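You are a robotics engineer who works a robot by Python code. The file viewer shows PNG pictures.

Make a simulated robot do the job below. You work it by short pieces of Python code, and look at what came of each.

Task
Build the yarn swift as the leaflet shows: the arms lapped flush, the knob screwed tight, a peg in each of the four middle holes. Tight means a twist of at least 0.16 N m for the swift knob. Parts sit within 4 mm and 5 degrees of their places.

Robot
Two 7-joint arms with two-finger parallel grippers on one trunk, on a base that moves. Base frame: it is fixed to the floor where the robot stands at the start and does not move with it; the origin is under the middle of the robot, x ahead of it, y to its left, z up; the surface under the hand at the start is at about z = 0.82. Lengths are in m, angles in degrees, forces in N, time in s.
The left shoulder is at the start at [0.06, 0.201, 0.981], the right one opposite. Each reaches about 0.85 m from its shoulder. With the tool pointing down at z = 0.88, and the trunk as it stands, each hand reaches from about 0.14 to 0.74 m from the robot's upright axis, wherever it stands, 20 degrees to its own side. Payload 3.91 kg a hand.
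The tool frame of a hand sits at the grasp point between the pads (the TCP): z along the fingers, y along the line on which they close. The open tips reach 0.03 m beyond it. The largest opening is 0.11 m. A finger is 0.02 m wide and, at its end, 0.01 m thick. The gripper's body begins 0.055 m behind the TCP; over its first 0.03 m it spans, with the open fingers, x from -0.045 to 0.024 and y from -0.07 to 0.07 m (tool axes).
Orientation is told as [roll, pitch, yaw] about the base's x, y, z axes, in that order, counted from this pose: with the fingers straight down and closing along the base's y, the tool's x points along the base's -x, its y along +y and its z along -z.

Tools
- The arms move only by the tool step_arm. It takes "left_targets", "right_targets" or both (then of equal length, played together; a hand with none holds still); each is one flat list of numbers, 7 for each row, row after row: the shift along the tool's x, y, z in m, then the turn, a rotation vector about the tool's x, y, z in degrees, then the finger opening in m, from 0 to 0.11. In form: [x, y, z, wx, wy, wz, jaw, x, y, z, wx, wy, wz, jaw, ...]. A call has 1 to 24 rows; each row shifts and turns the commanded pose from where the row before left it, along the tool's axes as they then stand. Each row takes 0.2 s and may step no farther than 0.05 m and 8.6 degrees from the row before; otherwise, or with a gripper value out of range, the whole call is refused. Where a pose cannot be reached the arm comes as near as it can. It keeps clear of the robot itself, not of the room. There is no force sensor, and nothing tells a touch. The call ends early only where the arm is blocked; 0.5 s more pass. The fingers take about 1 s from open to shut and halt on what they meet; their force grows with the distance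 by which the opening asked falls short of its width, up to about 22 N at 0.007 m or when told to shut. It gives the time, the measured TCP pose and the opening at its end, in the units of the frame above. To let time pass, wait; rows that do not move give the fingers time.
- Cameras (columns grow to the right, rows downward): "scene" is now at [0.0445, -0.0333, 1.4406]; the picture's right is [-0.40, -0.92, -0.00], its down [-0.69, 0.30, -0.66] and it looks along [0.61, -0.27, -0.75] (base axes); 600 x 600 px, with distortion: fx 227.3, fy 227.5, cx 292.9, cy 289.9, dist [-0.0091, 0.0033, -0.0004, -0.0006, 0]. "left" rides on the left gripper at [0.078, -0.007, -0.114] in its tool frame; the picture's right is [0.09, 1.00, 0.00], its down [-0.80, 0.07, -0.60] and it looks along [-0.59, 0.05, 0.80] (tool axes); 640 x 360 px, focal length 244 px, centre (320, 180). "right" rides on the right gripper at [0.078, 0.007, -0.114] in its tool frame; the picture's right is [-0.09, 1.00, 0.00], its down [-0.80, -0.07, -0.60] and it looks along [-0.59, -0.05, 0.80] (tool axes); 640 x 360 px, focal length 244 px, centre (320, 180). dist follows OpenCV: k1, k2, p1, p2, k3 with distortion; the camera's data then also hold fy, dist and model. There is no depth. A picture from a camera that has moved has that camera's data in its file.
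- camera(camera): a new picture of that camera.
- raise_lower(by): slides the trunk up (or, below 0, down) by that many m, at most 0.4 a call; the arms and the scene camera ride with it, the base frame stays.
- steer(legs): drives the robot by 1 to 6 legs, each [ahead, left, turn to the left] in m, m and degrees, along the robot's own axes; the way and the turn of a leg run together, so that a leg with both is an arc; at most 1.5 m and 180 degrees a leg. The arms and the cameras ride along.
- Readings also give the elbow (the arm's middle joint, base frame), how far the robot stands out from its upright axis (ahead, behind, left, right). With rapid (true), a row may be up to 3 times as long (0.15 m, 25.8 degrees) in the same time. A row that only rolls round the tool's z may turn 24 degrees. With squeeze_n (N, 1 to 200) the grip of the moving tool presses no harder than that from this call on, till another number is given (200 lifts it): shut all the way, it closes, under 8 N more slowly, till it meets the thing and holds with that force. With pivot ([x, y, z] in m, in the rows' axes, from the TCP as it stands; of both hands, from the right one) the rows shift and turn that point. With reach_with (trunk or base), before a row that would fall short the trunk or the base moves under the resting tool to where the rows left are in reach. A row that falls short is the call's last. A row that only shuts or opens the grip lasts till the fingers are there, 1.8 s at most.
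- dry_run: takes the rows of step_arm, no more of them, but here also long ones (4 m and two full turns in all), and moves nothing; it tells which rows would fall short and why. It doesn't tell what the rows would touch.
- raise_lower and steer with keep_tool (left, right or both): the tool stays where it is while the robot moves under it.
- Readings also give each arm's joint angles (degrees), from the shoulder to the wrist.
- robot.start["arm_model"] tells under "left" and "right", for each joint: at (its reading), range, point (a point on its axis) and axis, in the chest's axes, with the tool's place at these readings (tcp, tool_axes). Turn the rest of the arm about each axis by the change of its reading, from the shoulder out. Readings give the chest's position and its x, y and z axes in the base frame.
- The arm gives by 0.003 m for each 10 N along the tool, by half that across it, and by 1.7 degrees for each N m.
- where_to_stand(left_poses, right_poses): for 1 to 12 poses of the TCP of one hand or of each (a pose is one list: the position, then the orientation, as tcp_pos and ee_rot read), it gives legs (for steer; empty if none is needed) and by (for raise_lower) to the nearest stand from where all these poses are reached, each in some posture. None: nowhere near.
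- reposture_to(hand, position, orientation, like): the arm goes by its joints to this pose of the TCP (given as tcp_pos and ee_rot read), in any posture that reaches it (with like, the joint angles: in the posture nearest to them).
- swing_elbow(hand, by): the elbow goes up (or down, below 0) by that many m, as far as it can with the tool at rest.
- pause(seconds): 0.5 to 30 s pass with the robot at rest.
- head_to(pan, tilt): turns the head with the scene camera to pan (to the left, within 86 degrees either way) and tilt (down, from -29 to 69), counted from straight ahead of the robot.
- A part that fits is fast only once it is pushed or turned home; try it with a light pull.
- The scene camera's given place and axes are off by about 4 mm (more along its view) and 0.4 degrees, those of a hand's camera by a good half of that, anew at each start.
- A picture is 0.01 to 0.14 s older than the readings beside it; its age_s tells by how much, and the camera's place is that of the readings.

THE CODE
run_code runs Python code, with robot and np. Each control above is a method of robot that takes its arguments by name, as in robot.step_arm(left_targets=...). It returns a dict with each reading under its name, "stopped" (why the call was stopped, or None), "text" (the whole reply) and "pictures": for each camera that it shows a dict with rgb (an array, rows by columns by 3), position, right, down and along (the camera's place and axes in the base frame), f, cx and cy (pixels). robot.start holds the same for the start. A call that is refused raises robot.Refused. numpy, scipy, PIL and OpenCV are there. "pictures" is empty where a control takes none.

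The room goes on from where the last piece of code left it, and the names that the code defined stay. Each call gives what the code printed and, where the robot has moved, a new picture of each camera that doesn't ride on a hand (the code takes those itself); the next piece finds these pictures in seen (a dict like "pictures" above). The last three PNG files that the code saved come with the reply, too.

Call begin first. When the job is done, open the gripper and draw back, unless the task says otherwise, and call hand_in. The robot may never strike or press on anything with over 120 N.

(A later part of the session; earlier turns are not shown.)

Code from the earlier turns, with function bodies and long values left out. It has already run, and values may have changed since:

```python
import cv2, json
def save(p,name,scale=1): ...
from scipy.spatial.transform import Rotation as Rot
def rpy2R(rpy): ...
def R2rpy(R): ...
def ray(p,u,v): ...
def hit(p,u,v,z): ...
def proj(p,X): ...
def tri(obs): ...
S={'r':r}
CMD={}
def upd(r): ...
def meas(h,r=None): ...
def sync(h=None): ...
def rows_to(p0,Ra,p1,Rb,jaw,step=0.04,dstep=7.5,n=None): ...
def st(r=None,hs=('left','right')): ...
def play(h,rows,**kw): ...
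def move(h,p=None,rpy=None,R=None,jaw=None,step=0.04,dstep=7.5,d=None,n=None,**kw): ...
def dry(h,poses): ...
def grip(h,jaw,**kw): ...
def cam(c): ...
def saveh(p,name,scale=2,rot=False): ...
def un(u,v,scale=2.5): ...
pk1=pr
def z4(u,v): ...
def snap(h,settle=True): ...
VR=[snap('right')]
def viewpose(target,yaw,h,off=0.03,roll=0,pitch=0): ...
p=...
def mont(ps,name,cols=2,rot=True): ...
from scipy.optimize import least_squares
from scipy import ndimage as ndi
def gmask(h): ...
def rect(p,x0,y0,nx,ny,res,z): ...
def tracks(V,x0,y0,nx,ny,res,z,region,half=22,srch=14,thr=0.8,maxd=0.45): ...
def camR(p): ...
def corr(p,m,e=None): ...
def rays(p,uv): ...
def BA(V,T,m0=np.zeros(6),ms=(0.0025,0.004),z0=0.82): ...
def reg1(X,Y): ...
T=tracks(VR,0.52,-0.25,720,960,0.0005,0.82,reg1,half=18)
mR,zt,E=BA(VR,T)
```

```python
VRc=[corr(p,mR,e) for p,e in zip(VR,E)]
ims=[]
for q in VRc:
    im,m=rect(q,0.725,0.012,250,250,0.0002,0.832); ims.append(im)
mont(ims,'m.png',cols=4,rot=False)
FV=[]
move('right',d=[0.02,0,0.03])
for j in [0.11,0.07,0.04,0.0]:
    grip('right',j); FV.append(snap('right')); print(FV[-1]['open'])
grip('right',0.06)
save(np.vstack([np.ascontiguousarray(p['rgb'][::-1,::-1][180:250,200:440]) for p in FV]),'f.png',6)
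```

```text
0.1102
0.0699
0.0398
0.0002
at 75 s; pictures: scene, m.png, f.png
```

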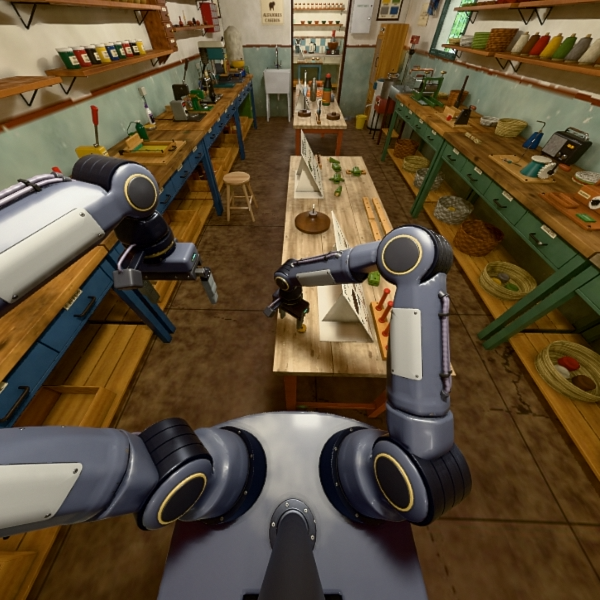

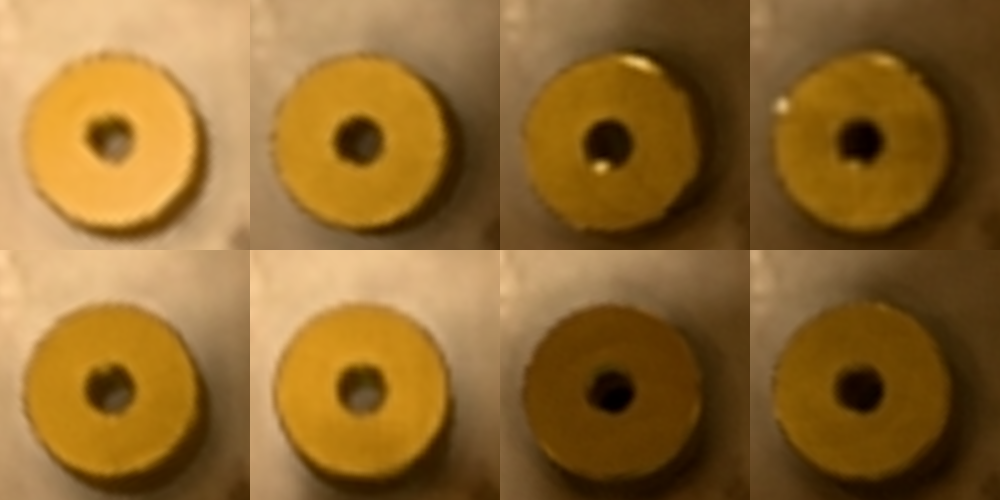

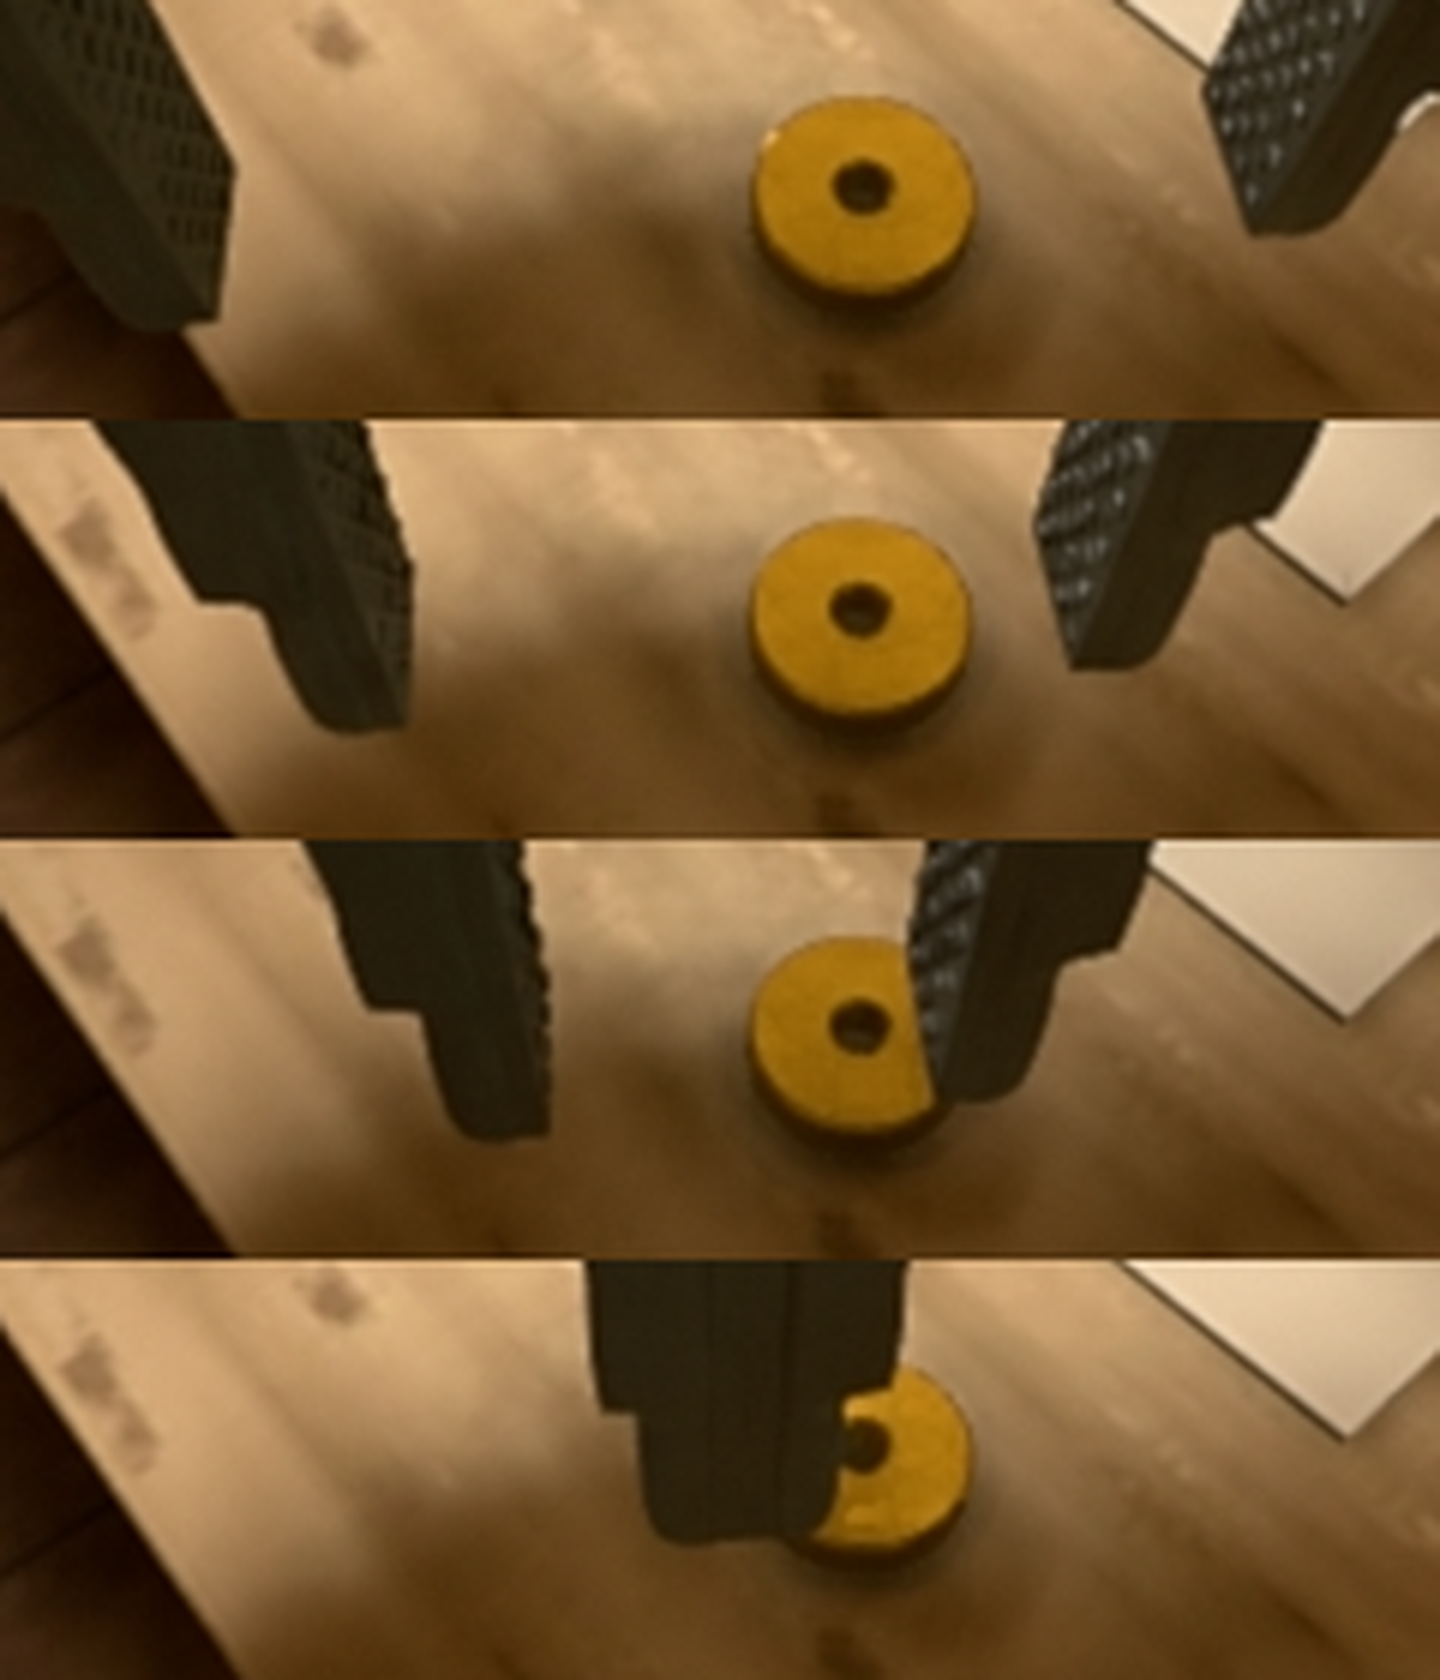

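```python
def z6(u,v): return (639-(200+(u+0.5)/6-0.5),359-(180+(v+0.5)/6-0.5))
# nominal mount from averaged readings
def nominal(V):
    t=np.mean([p['R'].T@(p['position']-p['tcp']) for p in V],0)
    C=Rot.from_matrix([p['R'].T@camR(p) for p in V]).mean().as_matrix(); return t,C
tR,CR=nominal(VR+FV[:1]); print(tR,CR)
def toolcam(t,C,m):
    return corr(dict(position=t,right=C[:,0],down=C[:,1],along=C[:,2],f=243.9,cx=320.,cy=180.),m)
tcR=toolcam(tR,CR,mR); print(tcR['position'])
def fitfinger(tc,obs):
    def f(x): return np.concatenate([proj(tc,[x[0],x[1]+s*o/2,x[2]])-uv for s,o,uv in obs])
    s=least_squares(f,[0,0,0.03],x_scale=0.001); print(s.x*1000,s.fun.round(2)); return s.x
near=[(1,.1102,z6(216,319)),(-1,.1102,z6(1252,236)),(1,.0699,z6(406,306)),(-1,.0699,z6(1073,248)),(1,.0398,z6(549,294)),(-1,.0398,z6(933,262))]
far=[(1,.1102,z6(237,168)),(-1,.1102,z6(1203,93)),(1,.0699,z6(415,150)),(-1,.0699,z6(1033,107))]
a=fitfinger(tcR,near); b=fitfinger(tcR,far)
```

```text
[ 0.0769  0.007  -0.1146] [[-0.0878 -0.8012 -0.5919]
 [ 0.9961 -0.0713 -0.0513]
 [-0.001  -0.5941  0.8044]]
[ 0.0781  0.0083 -0.1167]
[10.3026  0.1658 24.5162] [ 0.57 -0.55 -0.46  0.43 -0.45  0.07  0.56 -0.2  -0.75  0.13  0.53  0.14]
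[-8.4872  0.0019 25.369 ] [ 0.23 -0.08 -0.11  0.36 -0.4  -0.65  0.28  0.39]
at 75 s; pictures: none, as the robot has not moved
```

```python
def fitfinger(tc,obs):
    def f(x): return np.concatenate([proj(tc,[x[0],x[1]+s*(o/2+x[3]),x[2]])-uv for s,o,uv in obs])
    s=least_squares(f,[0,0,0.03,0],x_scale=0.001); print(s.x*1000,s.fun.round(2)); return s.x
a=fitfinger(tcR,near); b=fitfinger(tcR,far)
print(tri([(q,*proj(q,[0.747,0.0402,0.832])) for q in VRc[:2]]))
```

```text
[ 8.7653 -0.0182 27.7157  0.9594] [ 0.11 -0.51 -0.03  0.39 -0.19  0.05  0.31 -0.18  0.04  0.06 -0.24  0.21]
[-9.9325 -0.1363 27.7388  0.7889] [ 0.04 -0.07  0.07  0.35 -0.1  -0.68 -0.01  0.42]
(array([0.747 , 0.0402, 0.832 ]), [array([ 0., -0.]), array([ 0., -0.])])
at 75 s; pictures: none, as the robot has not moved
```

```python
MNT={'right':mR}; NOM={'right':(tR,CR)}
def est(p):
    # tool pose from both the TCP reading and the camera's place
    t,C=NOM[p['hand']]; R2=camR(p)@C.T; p2=p['position']-R2@t
    R=Rot.from_matrix([p['R'],R2]).mean().as_matrix()
    return (p['tcp']+p2)/2,R
def look(h,blend=0.5,settle=True):
    p=snap(h,settle); pos,R=est(p)
    if blend:
        c,Rc=CMD[h]
        CMD[h]=(c+blend*(pos-c), Rc@Rot.from_rotvec(blend*Rot.from_matrix(Rc.T@R).as_rotvec()).as_matrix())
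    t,C=NOM[h]; q=dict(p); q['raw']=p; q['tcp'],q['R']=pos,R
    q['position']=pos+R@t; q['right'],q['down'],q['along']=(R@C).T
    return corr(q,MNT[h])
def crop(p,X,half=50,scale=6,marks=(),rot=True):
    u,v=proj(p,X); u0,v0=int(round(u))-half,int(round(v))-half
    M=np.array([[scale,0,-(u0-0.5)*scale-0.5],[0,scale,-(v0-0.5)*scale-0.5]],float)
    im=cv2.warpAffine(p['rgb'],M,(2*half*scale,2*half*scale),flags=cv2.INTER_CUBIC)
    for P,col in marks:
        for a in np.atleast_2d(proj(p,P)):
            b=M@[a[0],a[1],1]; cv2.circle(im,(int(round(b[0])),int(round(b[1]))),1,col,-1)
    return np.ascontiguousarray(im[::-1,::-1]) if rot else im
def circ(c,r,n=36,R=np.eye(3)):
    a=np.linspace(0,2*np.pi,n,endpoint=False); return np.array(c)+np.c_[r*np.cos(a),r*np.sin(a),0*a]@R.T
look('right')
Wp=np.array([0.747,0.0402,0.832])
move('right',[0.747,0.0402,0.875],[0,0,-130],step=0.02); q1=look('right')
move('right',[0.747,0.0402,0.8535],[0,0,-130],step=0.008); q2=look('right'); print(q1['tcp'],q2['tcp'],R2rpy(q2['R']))
mont([crop(q,Wp,marks=[(circ(Wp,0.0175),(0,255,0)),(circ(Wp,0.005,12),(0,255,0))],half=70,scale=5) for q in (q1,q2)],'m.png',rot=False)
```

```text
[0.7462 0.037  0.8751] [0.747  0.04   0.8545] [  -0.0778   -0.1047 -130.0046]
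at 79 s; pictures: scene, m.png
```

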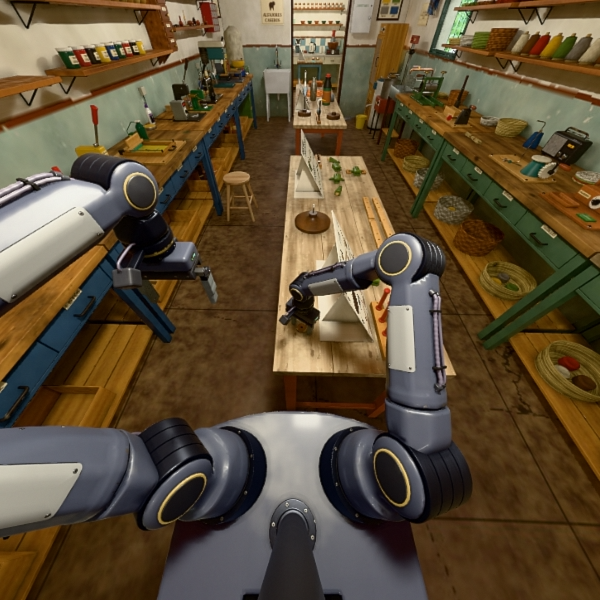

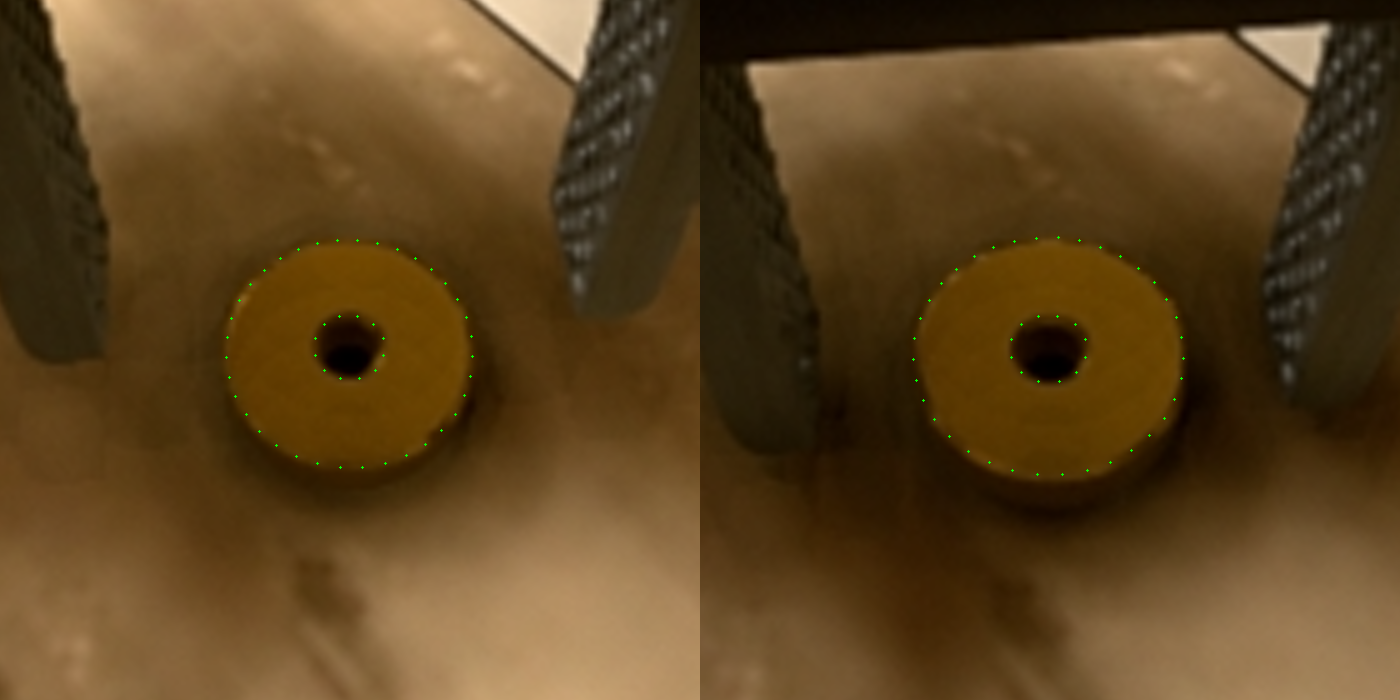

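```python
move('right',[0.747,0.0402,0.853])
grip('right',0.04); grip('right',0.0); q1=look('right',blend=0); print(q1['open'],q1['tcp'])
move('right',d=[0.0,0,0.02],step=0.01)
move('right',d=[0.04,0.02,0.03],step=0.02); q2=look('right'); print(q2['open'])
def tp(q,x): return q['tcp']+q['R']@np.array(x)
mont([crop(q,tp(q,[0,0,0.021]),marks=[(circ(tp(q,[0,0,0.021]),0.0175),(0,255,0)),(circ(tp(q,[0,0,0.021]),0.005,12),(0,255,0))],half=60,scale=6) for q in (q1,q2)],'m.png',rot=False)
Wheld=q2
```

```text
0.0345 [0.7454 0.0401 0.8535]
0.0345
at 84 s; pictures: scene, m.png
```

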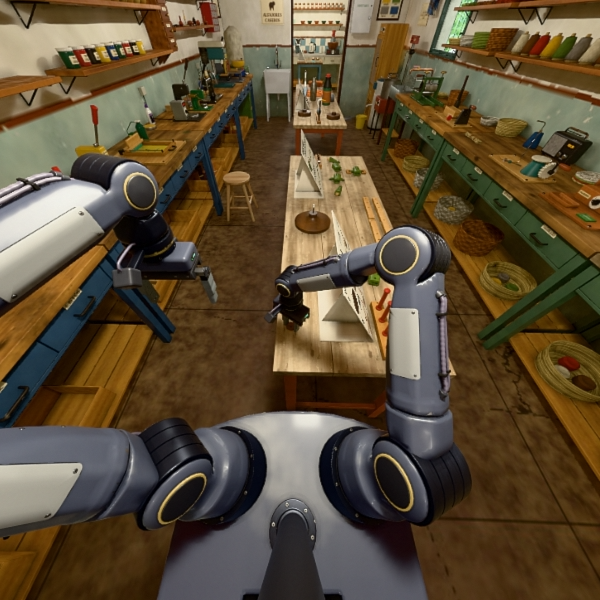

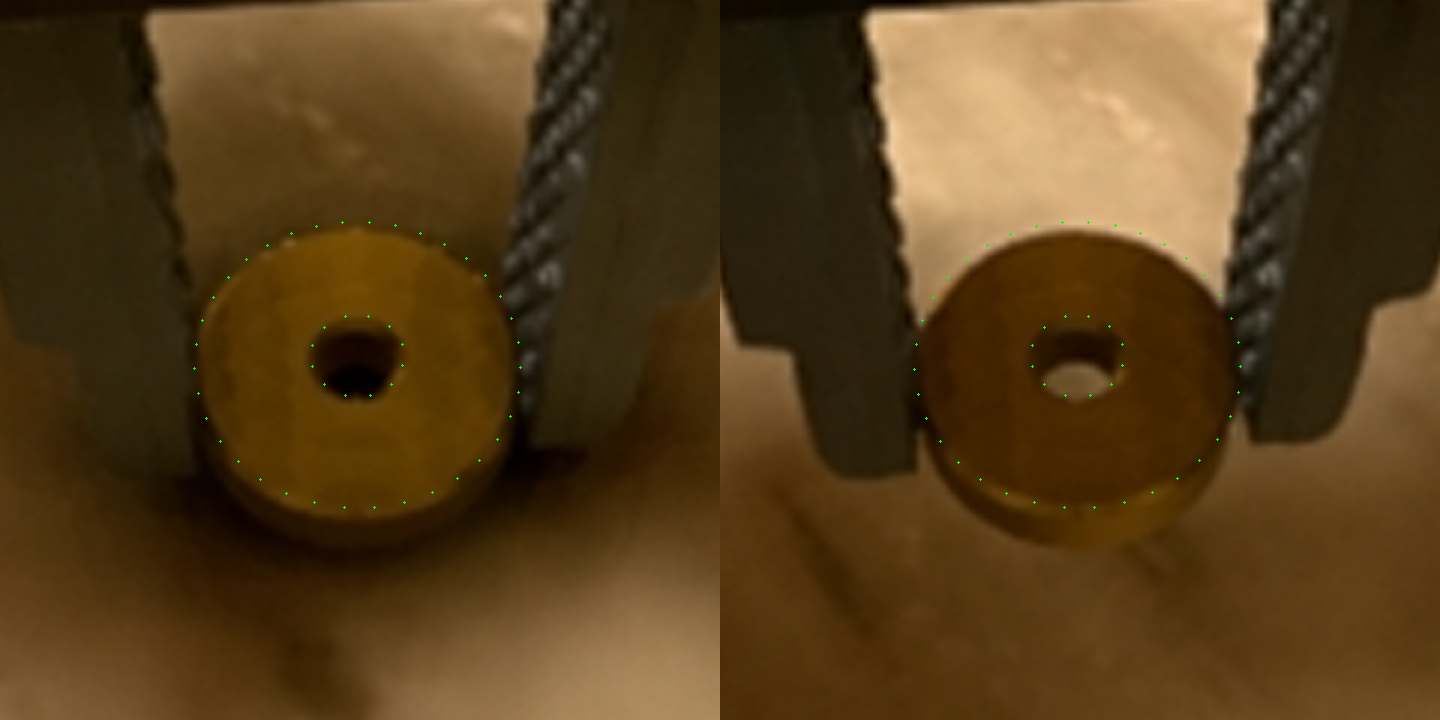

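```python
move('right',[0.80,0.14,1.05],[0,0,-120]); move('right',[0.78,0.20,1.22],[0,0,-105]); move('right',[0.54,0.22,1.22],[0,0,-93.5])
r=upd(robot.steer(legs=[[0.055,-0.13,0]])); print(r['stopped'],r['robot x, y, heading'],r['stands out']); sync(); st()
dry('left',[([0.80,-0.05,1.15],[0,0,-110]),([0.78,-0.15,0.98],[0,0,-130]),([0.728,-0.19,0.86],[0,0,-130])])
```

```text
None [0.6664, 0.4658, -92.9] [0.38, 0.287, 0.404, 0.38]
left [0.8708, 0.127, 1.2224] [0.1, 0.0, -93.2] open 0.1101 q [-37.8, -4.5, -17.2, 98.7, -20.1, 92.9, 20.8] | cmd-meas mm [0. 0. 0.]
right [0.4036, 0.1707, 1.2167] [0.2, -0.4, -93.4] open 0.0 q [2.8, -9.5, 14.7, 101.9, -17.1, 90.9, 12.1] | cmd-meas mm [0. 0. 0.]
every row is in reach
at 91 s; pictures: scene
```

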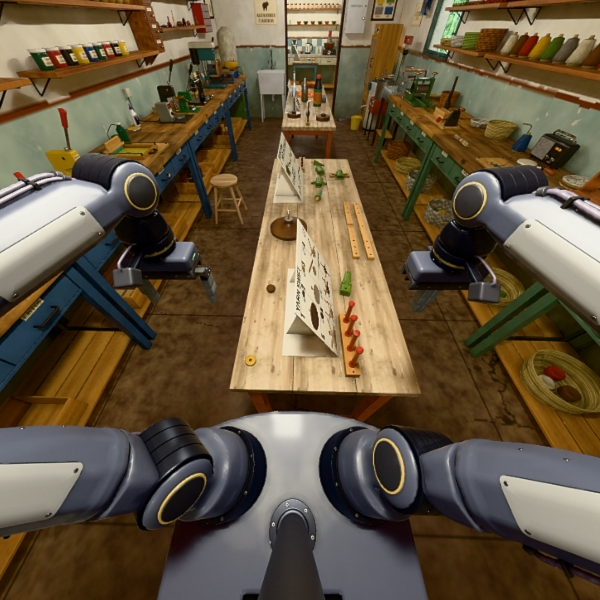

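```python
sc=seen['scene']; print(hit(sc,250.5,359.5,0.83), hit(sc,271,288,0.845))
move('left',[0.82,0.10,1.02],[0,0,-110]); 
VL=[snap('left')]; saveh(VL[0],'l.png',2,rot=True); print(S['r']['left_elbow'])
```

```text
[0.7898 0.1031 0.83  ] [ 0.7229 -0.1943  0.845 ]
[0.9307, 0.3175, 1.421]
at 93 s; pictures: scene, l.png
```

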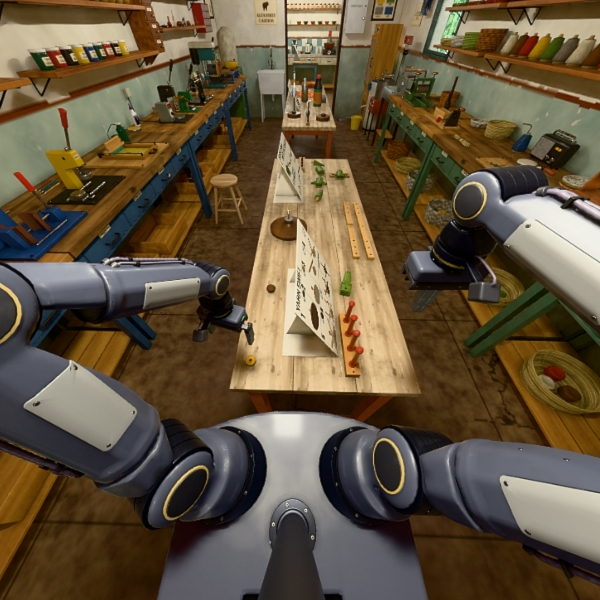

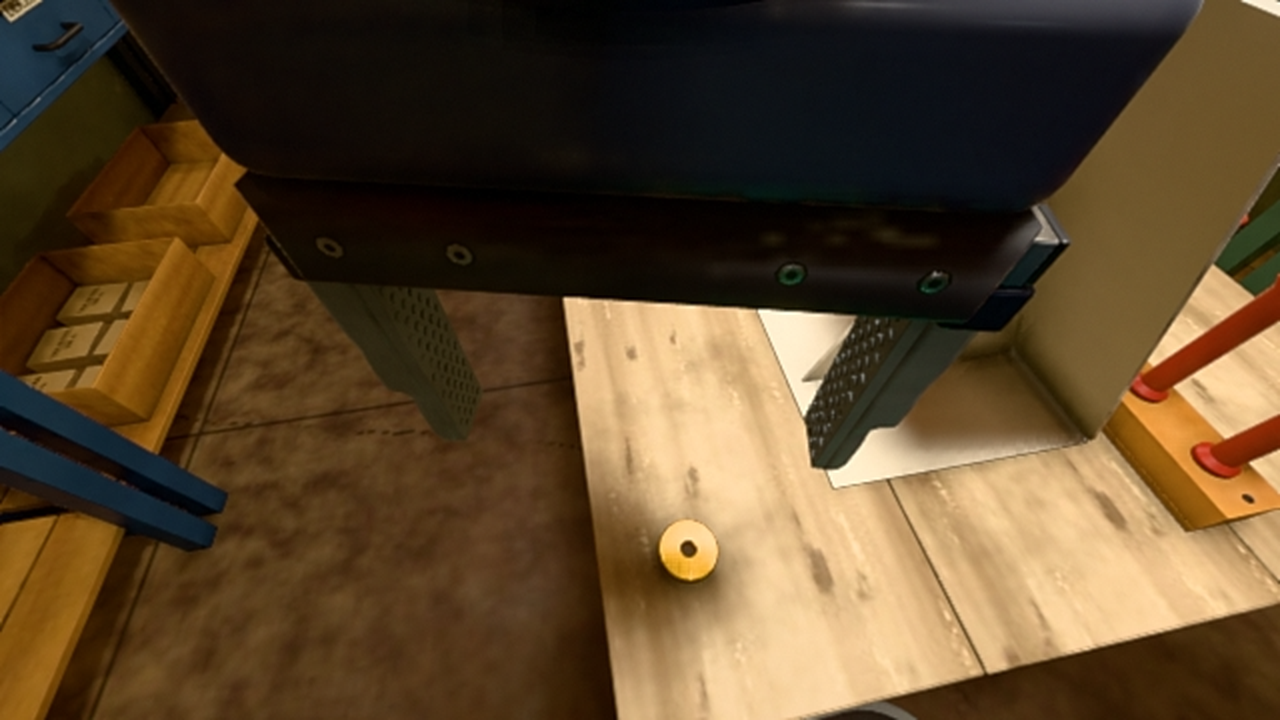

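```python
for p,o in [([0.83,0.11,0.95],[0,0,-150]),([0.81,0.06,0.92],[0,0,-185]),([0.83,0.08,0.98],[0,15,-180]),([0.80,0.13,0.92],[0,0,-110]),([0.80,0.14,0.96],[0,0,-65]),([0.80,0.09,0.93],[12,-12,-90]),([0.80,0.12,0.95],[-15,10,-100]),([0.795,0.115,0.90],[0,0,-120])]:
    move('left',p,o); VL.append(snap('left'))
FL=[]
for j in [0.11,0.07,0.04]:
    grip('left',j); FL.append(snap('left')); print(FL[-1]['open'])
save(np.vstack([np.ascontiguousarray(p['rgb'][::-1,::-1][180:250,200:440]) for p in FL]),'f.png',6)
def reg2(X,Y):
    return (X<0.848+0.075*(Y-0.19))&(Y<0.185-0.075*(X-0.85))&((X>0.69+0.075*(Y-0.09))|(Y>0.105))&(X>0.55)&(np.hypot(X-0.79,Y-0.103)>0.025)&(np.hypot(X-0.73,Y+0.19)>0.04)
TL=tracks(VL,0.52,-0.25,720,960,0.0005,0.822,reg2,half=18)
print(len(TL)); mL,ztL,EL=BA(VL,TL)
```

```text
0.1101
0.0698
0.0399
111
obs 520 rms 0.0922636400132885 
mount mm [-0.0837  0.1145 -0.0724] deg [-0.0873  0.1329  0.1733] z 0.8195552750724127 
sd [0.5654 0.8878 1.1998] [0.0733 0.1195 0.1534] 1.6638434464214664
[[-0.03 -0.29 -0.46 -0.02 -0.04  0.05]
 [ 0.11  0.24  0.13  0.02  0.01  0.01]
 [-0.46 -0.07  0.14 -0.02  0.03 -0.04]
 [-0.04  0.09  0.79  0.01  0.03  0.01]
 [ 0.96  0.53  0.14  0.04 -0.02 -0.03]
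 [-0.29 -0.18 -0.46  0.03  0.05 -0.  ]
 [ 0.23  0.05 -0.04  0.02 -0.07 -0.05]
 [-0.32 -0.66  0.13 -0.05  0.01 -0.02]
 [-0.18  0.3  -0.37  0.02  0.02  0.09]]
at 114 s; pictures: scene, f.png
```

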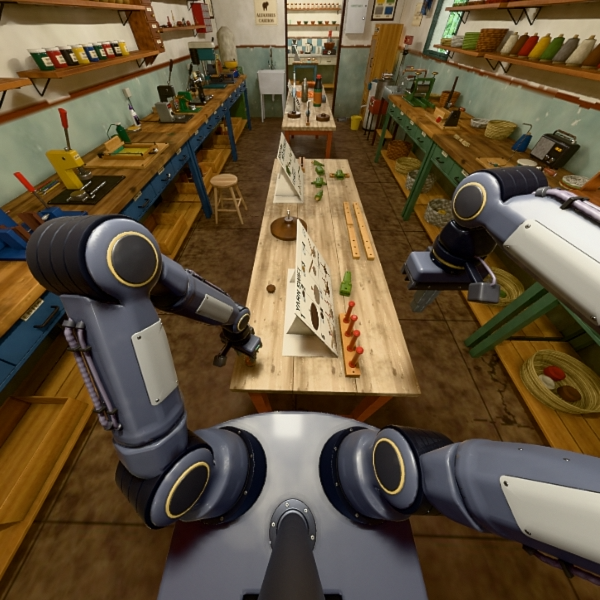

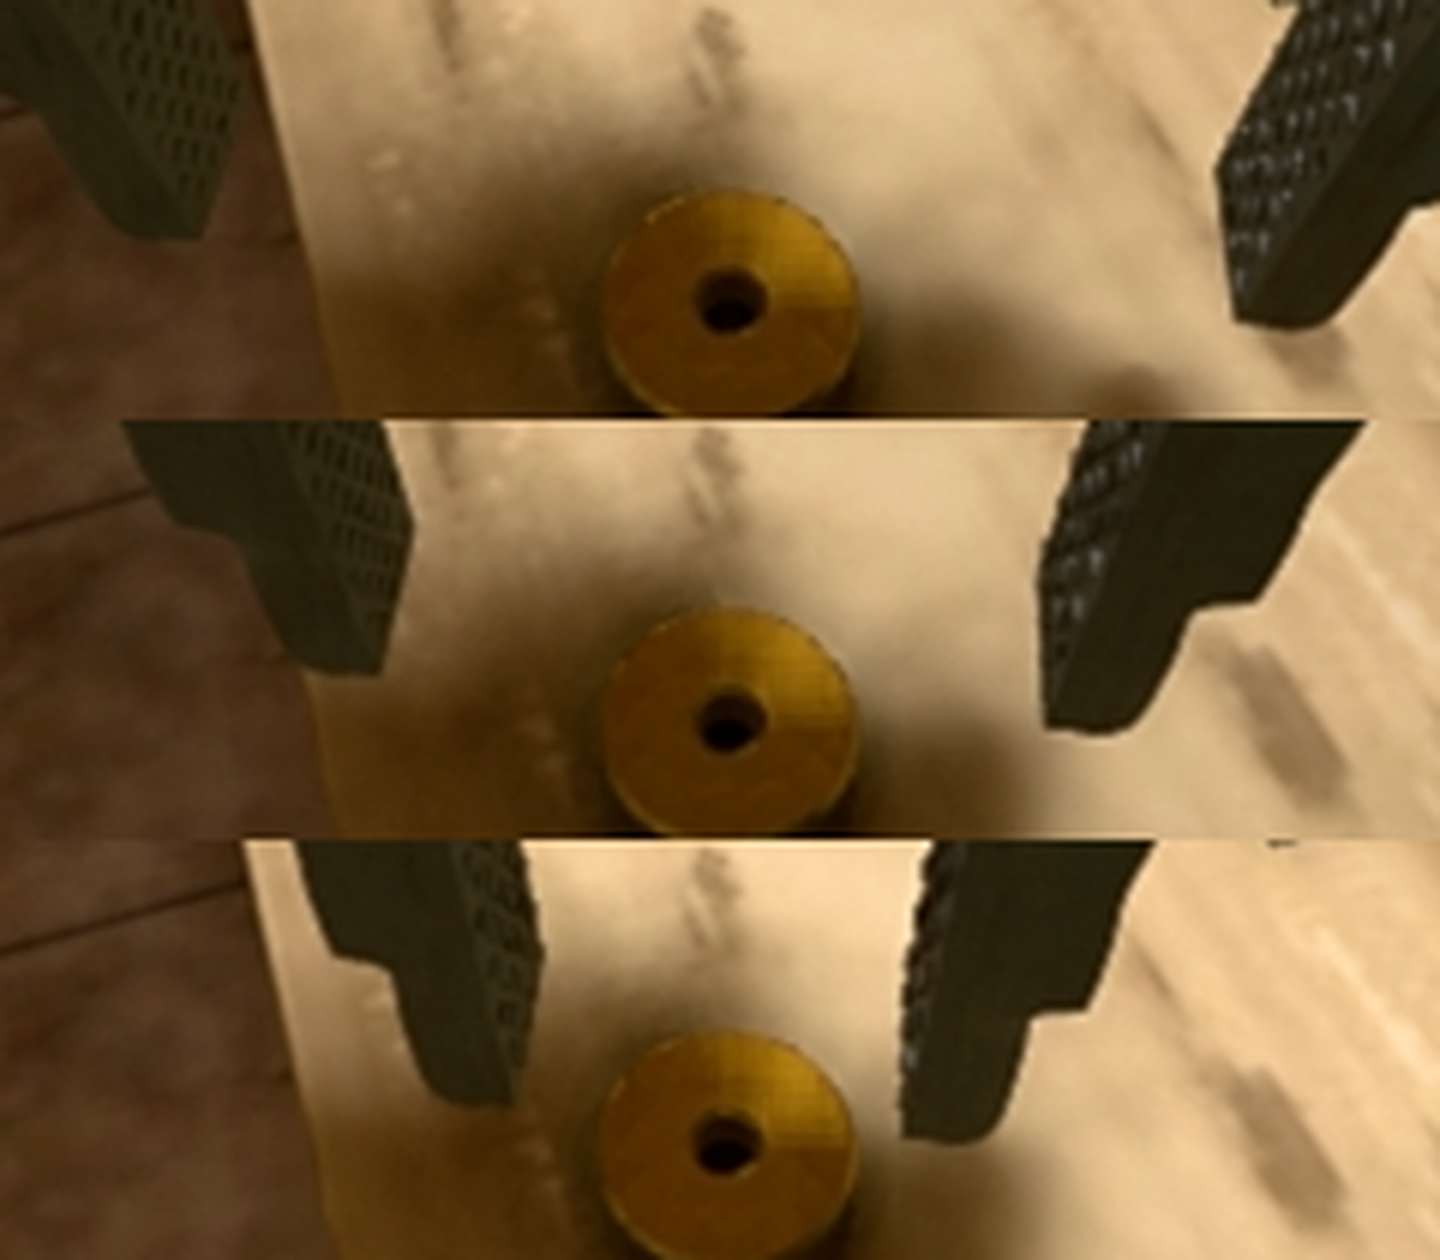

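```python
tL,CL=nominal(VL); print(tL)
MNT['left']=mL; NOM['left']=(tL,CL)
tcL=toolcam(tL,CL,mL)
nearL=[(1,.1101,z6(200,240)),(-1,.1101,z6(1235,320)),(1,.0698,z6(379,676-420)),(-1,.0698,z6(1045,726-420)),(1,.0399,z6(514,1106-840)),(-1,.0399,z6(902,1136-840))]
farL=[(1,.1101,z6(243,88)),(-1,.1101,z6(1215,176)),(1,.0698,z6(415,525-420)),(-1,.0698,z6(1036,580-420)),(1,.0399,z6(545,958-840))]
fitfinger(tcL,nearL); fitfinger(tcL,farL)
VLc=[corr(p,mL,e) for p,e in zip(VL,EL)]
mont([rect(q,0.765,0.078,250,250,0.0002,0.827)[0] for q in VLc],'m.png',cols=5,rot=False)
```

```text
[ 0.0784 -0.0075 -0.1137]
[ 9.2377  0.0388 31.6034  1.1661] [ 0.07 -0.05 -0.02 -0.3  -0.05  0.26  0.24 -0.12 -0.05  0.16 -0.19  0.06]
[-7.7968 -0.0277 28.7311  0.393 ] [-0.03 -1.46 -0.36  1.34  0.01 -0.72  0.2   0.9   0.19 -0.12]
at 114 s; pictures: m.png
```

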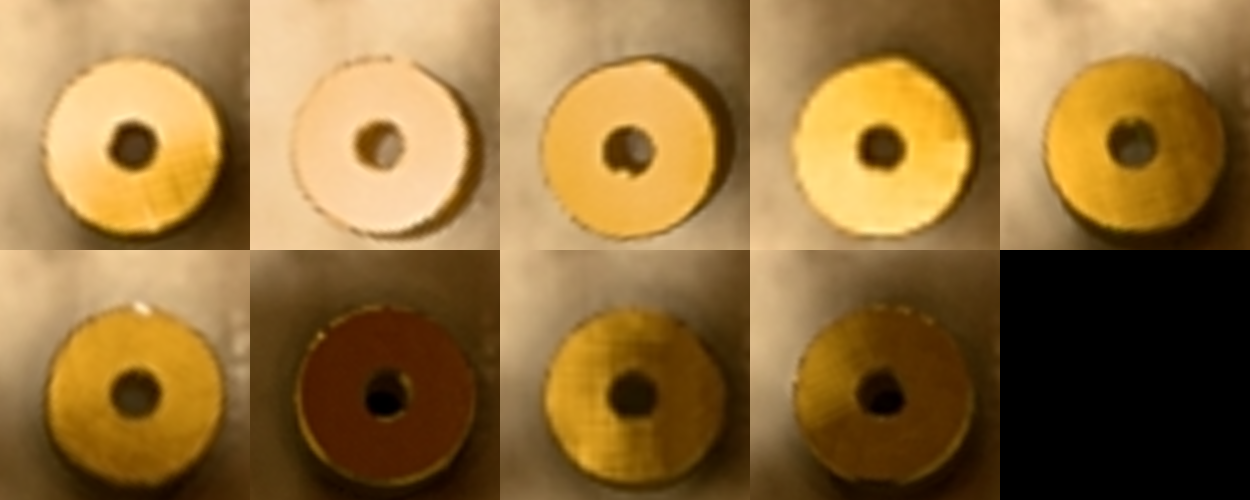

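```python
Wp=np.array([0.765+0.0002*132,0.078+0.0002*146,0.8275]); print(Wp)
move('left',[0.90,0.12,1.05],[0,0,-100],jaw=0.06); move('left',[1.0,0.12,1.12],[0,0,-93])
grip('right',0.06)
move('right',[0.72,0.19,1.20],[0,0,-80]); move('right',[0.795,0.13,1.02],[0,0,-80]); look('right')
move('right',[Wp[0],Wp[1],0.88],[0,0,-80],step=0.03); q=look('right'); print(S['r']['right_elbow'],q['tcp'])
move('right',[Wp[0],Wp[1],0.857],[0,0,-80],step=0.01); q=look('right'); print(q['tcp'])
def washer_px(q,guess):
    # outline of the washer's hole by darkness, in pixels
    u,v=proj(q,guess); u0,v0=int(u)-14,int(v)-14
    g=q['rgb'][v0:v0+29,u0:u0+29,0].astype(float); w=np.clip(np.median(g)*0.8-g,0,None)
    c=ndi.center_of_mass(w); return np.array([c[1]+u0,c[0]+v0])
print(washer_px(q,Wp),proj(q,Wp))
save(crop(q,Wp,marks=[(circ(Wp,0.0175),(0,255,0)),(circ(Wp,0.005,12),(0,255,0))],half=70,scale=5),'m.png')
```

```text
[0.7914 0.1072 0.8275]
[0.5572, 0.1525, 1.2896] [0.7912 0.1076 0.8806]
[0.7924 0.1088 0.8563]
[316.1918 147.5331] [315.2259 146.539 ]
at 127 s; pictures: scene, m.png
```

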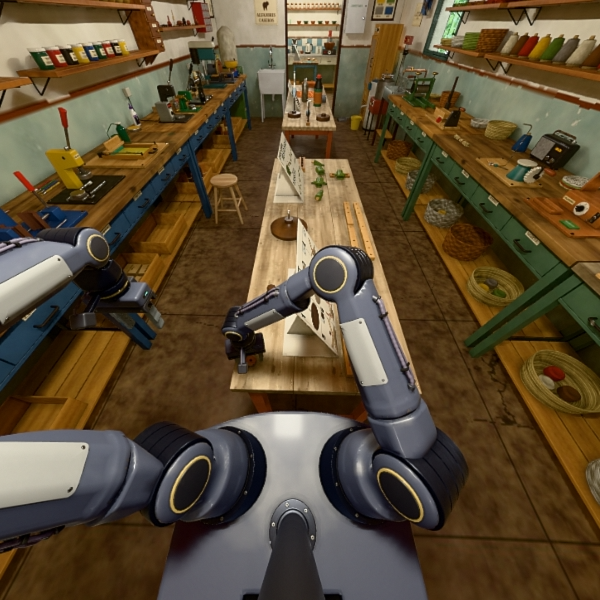

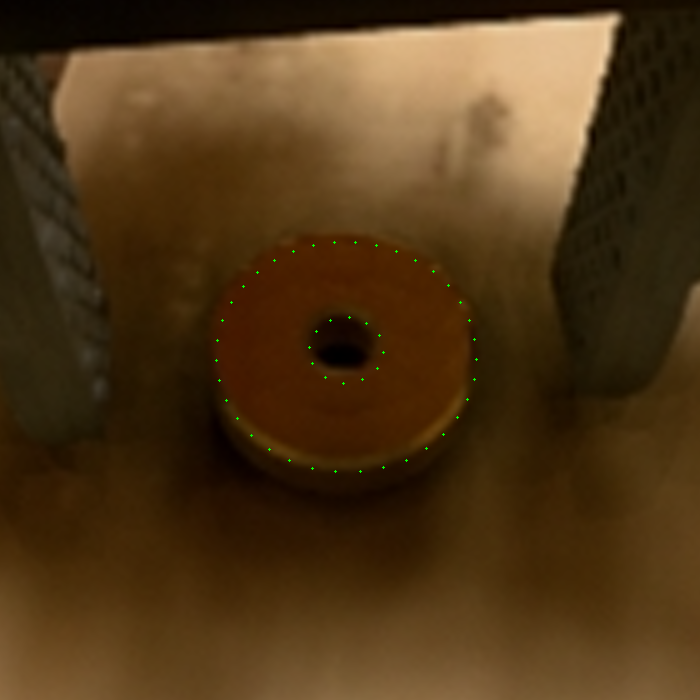

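```python
def shift(pa,pb,uv,half=30):
    u,v=int(uv[0]),int(uv[1])
    def g(p): 
        a=np.log(p['rgb'].astype(np.float32).mean(2)+8); return cv2.GaussianBlur(a,(0,0),0.8)-cv2.GaussianBlur(a,(0,0),5)
    t=g(pa)[v-half:v+half+1,u-half:u+half+1]; s=14
    cc=cv2.matchTemplate(g(pb)[v-half-s:v+half+s+1,u-half-s:u+half+s+1],t,cv2.TM_CCOEFF_NORMED)
    iy,ix=np.unravel_index(cc.argmax(),cc.shape); iy=min(max(iy,1),2*s-1); ix=min(max(ix,1),2*s-1)
    w=cc[iy-1:iy+2,ix-1:ix+2]
    return np.array([ix-s+(w[1,0]-w[1,2])/2/(w[1,0]-2*w[1,1]+w[1,2]),iy-s+(w[0,1]-w[2,1])/2/(w[0,1]-2*w[1,1]+w[2,1])]),round(float(cc.max()),2)
move('right',[Wp[0]+0.0003,Wp[1]-0.0005,0.856]); q0=look('right',blend=0); uv=proj(q0,Wp)
for k in range(6):
    move('right',d=[0,0,-0.0015]); q=look('right',blend=0)
    print(round(CMD['right'][0][2],4),q['tcp'],shift(q0,q,uv))
```

```text
0.8545 [0.7919 0.1083 0.8542] (array([-0.3025,  0.9856]), 0.97)
0.853 [0.791  0.1085 0.8533] (array([-0.3638,  2.3878]), 0.95)
0.8515 [0.7915 0.1068 0.8522] (array([0.0168, 2.2777]), 0.95)
0.85 [0.7914 0.1077 0.8505] (array([0.3304, 3.6855]), 0.92)
0.8485 [0.7924 0.1074 0.8503] (array([-0.7395,  3.5972]), 0.92)
0.847 [0.7925 0.108  0.8504] (array([-0.8743,  3.6877]), 0.92)
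at 134 s; pictures: scene
```

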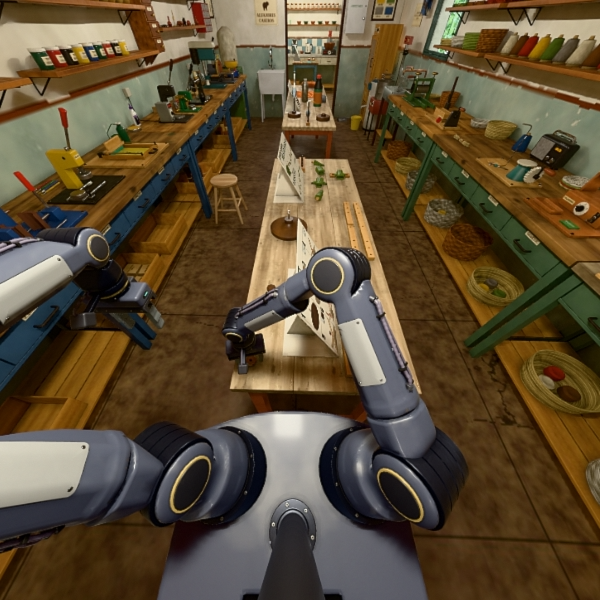

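```python
# put the right camera on the same table height (0.820)
mR2=mR.copy(); mR2[:3]+=CR.T@np.array([0,0,0.0038]); MNT['right']=mR2; tcR=toolcam(tR,CR,mR2)
move('right',d=[0,0,0.003])
grip('right',0.04); grip('right',0.0,squeeze_n=14); q1=look('right',blend=0); print(q1['open'],q1['tcp'])
uv=proj(q1,tp(q1,[0,0,0.0225]))
move('right',d=[0,0,0.005],step=0.0025); q2=look('right',blend=0); print(q2['open'],q2['tcp'],shift(q1,q2,uv,18))
upd(robot.pause(seconds=8)); q3=look('right',blend=0); print(q3['open'],shift(q2,q3,uv,18))
for k in range(2):
    move('right',d=[0,0.03,0],n=1); move('right',d=[0,-0.03,0],n=1); move('right',d=[-0.03,0,0],n=1); move('right',d=[0.03,0,0],n=1)
q4=look('right',blend=0); print(q4['open'],shift(q2,q4,uv,18))
mont([crop(q,tp(q,[0,0,0.0225]),marks=[(circ(tp(q,[0,0,0.0225]),0.0175),(0,255,0)),(circ(tp(q,[0,0,0.0225]),0.005,12),(0,255,0))],half=50,scale=6) for q in (q1,q2,q3,q4)],'m.png',rot=False)
```

```text
0.0351 [0.7919 0.1076 0.8515]
0.0351 [0.792  0.1073 0.8549] (array([-0.1604,  0.0177]), 0.98)
0.0351 (array([0.01  , 0.0238]), 1.0)
0.035 (array([0.1365, 0.0172]), 0.99)
at 152 s; pictures: scene, m.png
```

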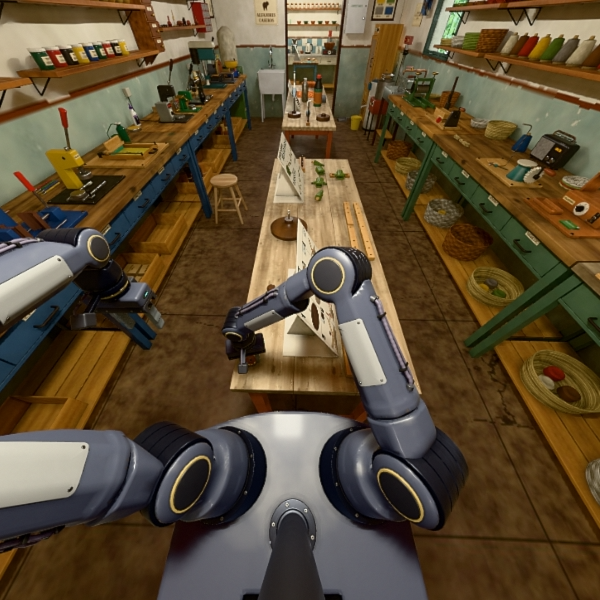

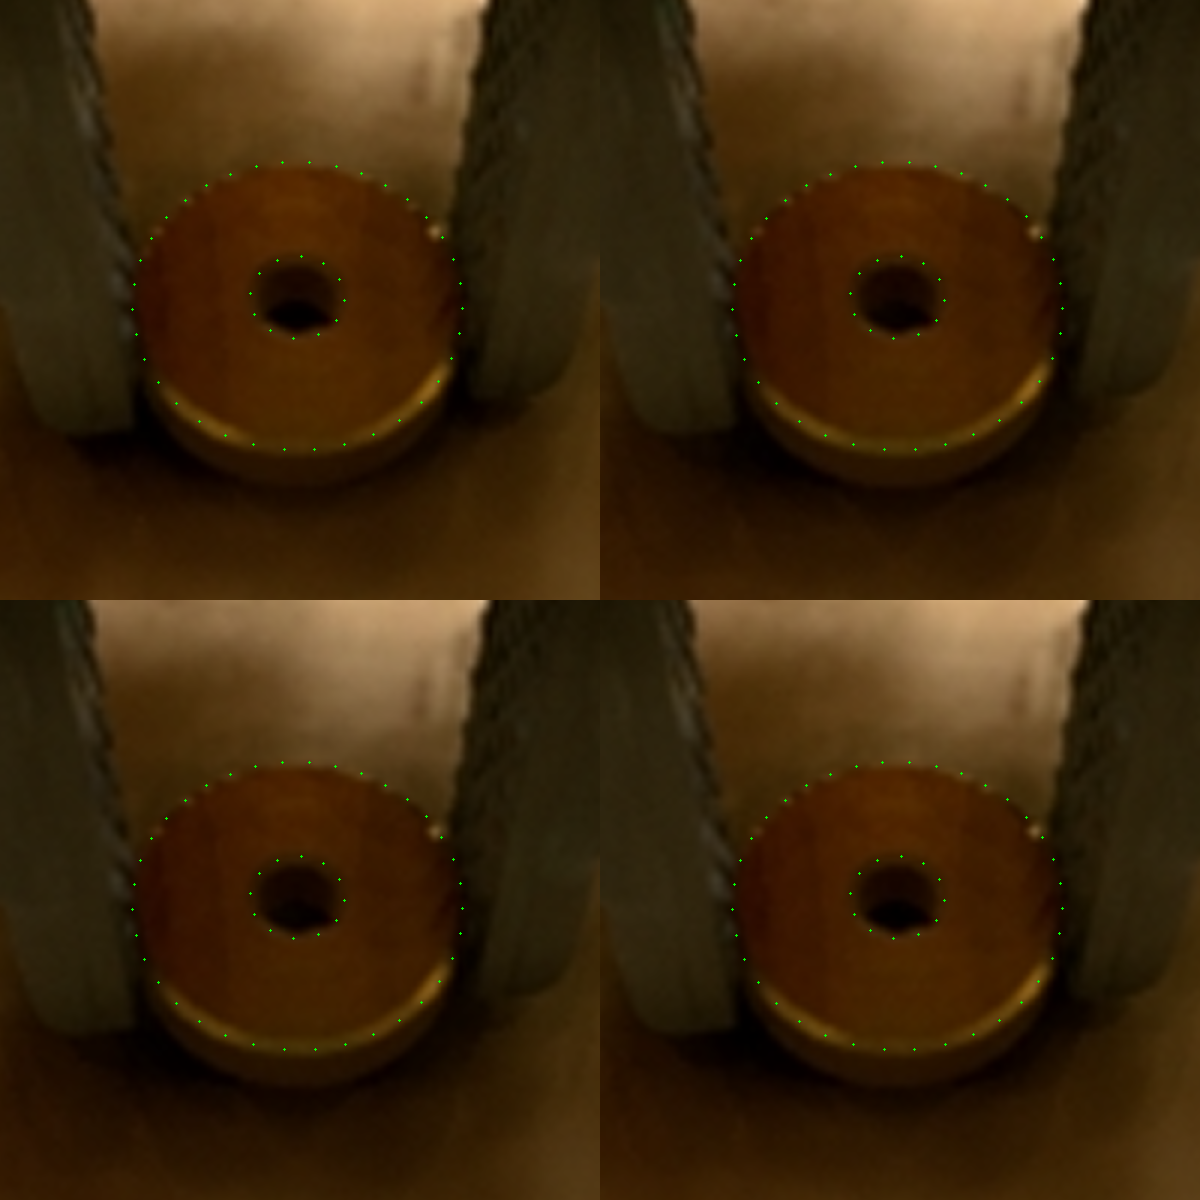

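```python
move('right',[0.78,0.11,0.856],step=0.02)
for k in range(3):
    move('right',d=[0,0,0.04],n=1); move('right',d=[0,0,-0.04],n=2)
    q=look('right',blend=0); print(q['open'],shift(q2,q,uv,18))
Wref=q2; Wuv=uv
```

```text
0.035 (array([0.1661, 0.1623]), 0.94)
0.035 (array([0.0224, 0.1075]), 0.97)
0.035 (array([0.1642, 0.1861]), 0.91)
at 158 s; pictures: scene
```

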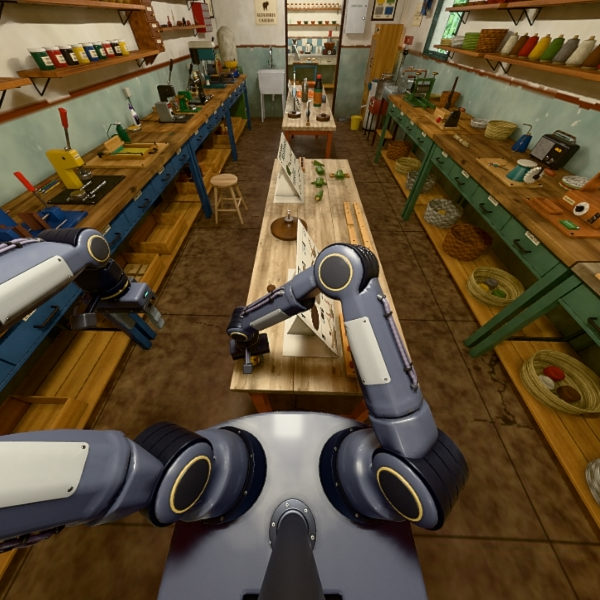

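```python
def chk(h='right'):
    o=S['r'][h+'_opening']; print(h,'open',o,S['r'][h+'_tcp_pos']); assert o>0.005
move('right',[0.79,0.12,0.95],step=0.015); chk()
move('right',[0.79,0.13,1.16],[0,0,-90],step=0.02); chk()
move('right',[0.41,0.15,1.17],[0,0,-93],step=0.025); chk()
q=look('right'); print(shift(Wref,q,Wuv,14))
move('left',[0.83,-0.02,1.10],[0,0,-120],jaw=0.08); move('left',[0.78,-0.15,0.97],[0,0,-140]); 
K=[look('left')]
move('left',[0.775,-0.19,0.92],[0,0,-180]); K.append(look('left'))
move('left',[0.765,-0.16,0.92],[0,0,-110]); K.append(look('left'))
print(S['r']['left_elbow'])
Kp=np.array([0.727,-0.193,0.84])
mont([crop(q,Kp,half=40,scale=6) for q in K],'m.png',cols=3,rot=False)
```

```text
right open 0.035 [0.7927, 0.1198, 0.9502]
right open 0.035 [0.7902, 0.1313, 1.1607]
right open 0.035 [0.412, 0.1536, 1.1661]
(array([-14.3748,  14.3731]), 0.33)
[0.8203, 0.1102, 1.2749]
at 178 s; pictures: scene, m.png
```

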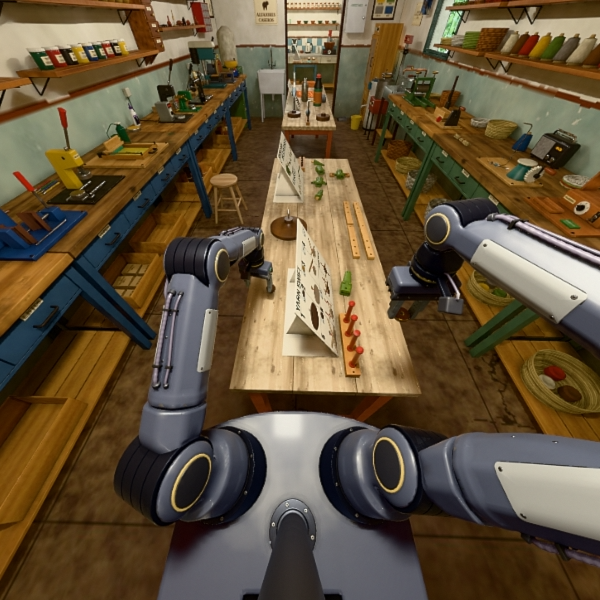

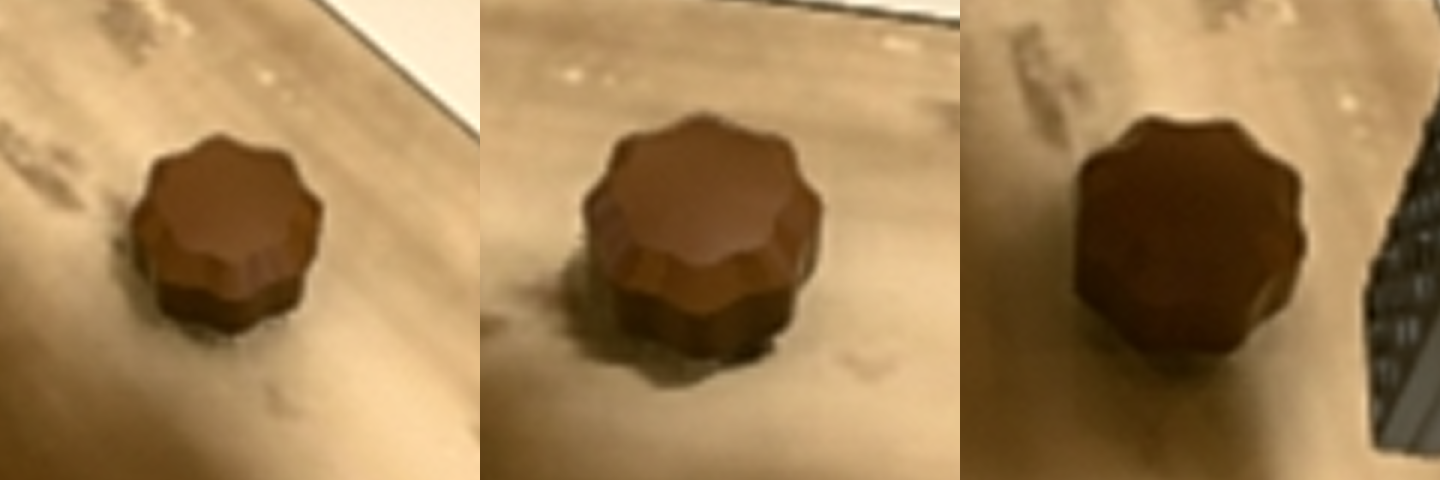

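```python
move('left',[0.80,-0.18,0.93],[0,-10,-150]); move('left',[0.79,-0.19,0.875],[0,-42,-180]); K.append(look('left'))
save(crop(K[-1],Kp,half=50,scale=8),'l.png')
mont([rect(q,0.697,-0.223,300,300,0.0002,z)[0] for z in (0.845,0.850) for q in K],'m.png',cols=4,rot=False)
q=look('right',settle=False); save(crop(q,tp(q,[0,0,0.0225]),marks=[(circ(tp(q,[0,0,0.0225]),0.0175),(0,255,0))],half=50,scale=5),'r.png')
```

```text
at 182 s; pictures: scene, l.png, m.png, r.png
```

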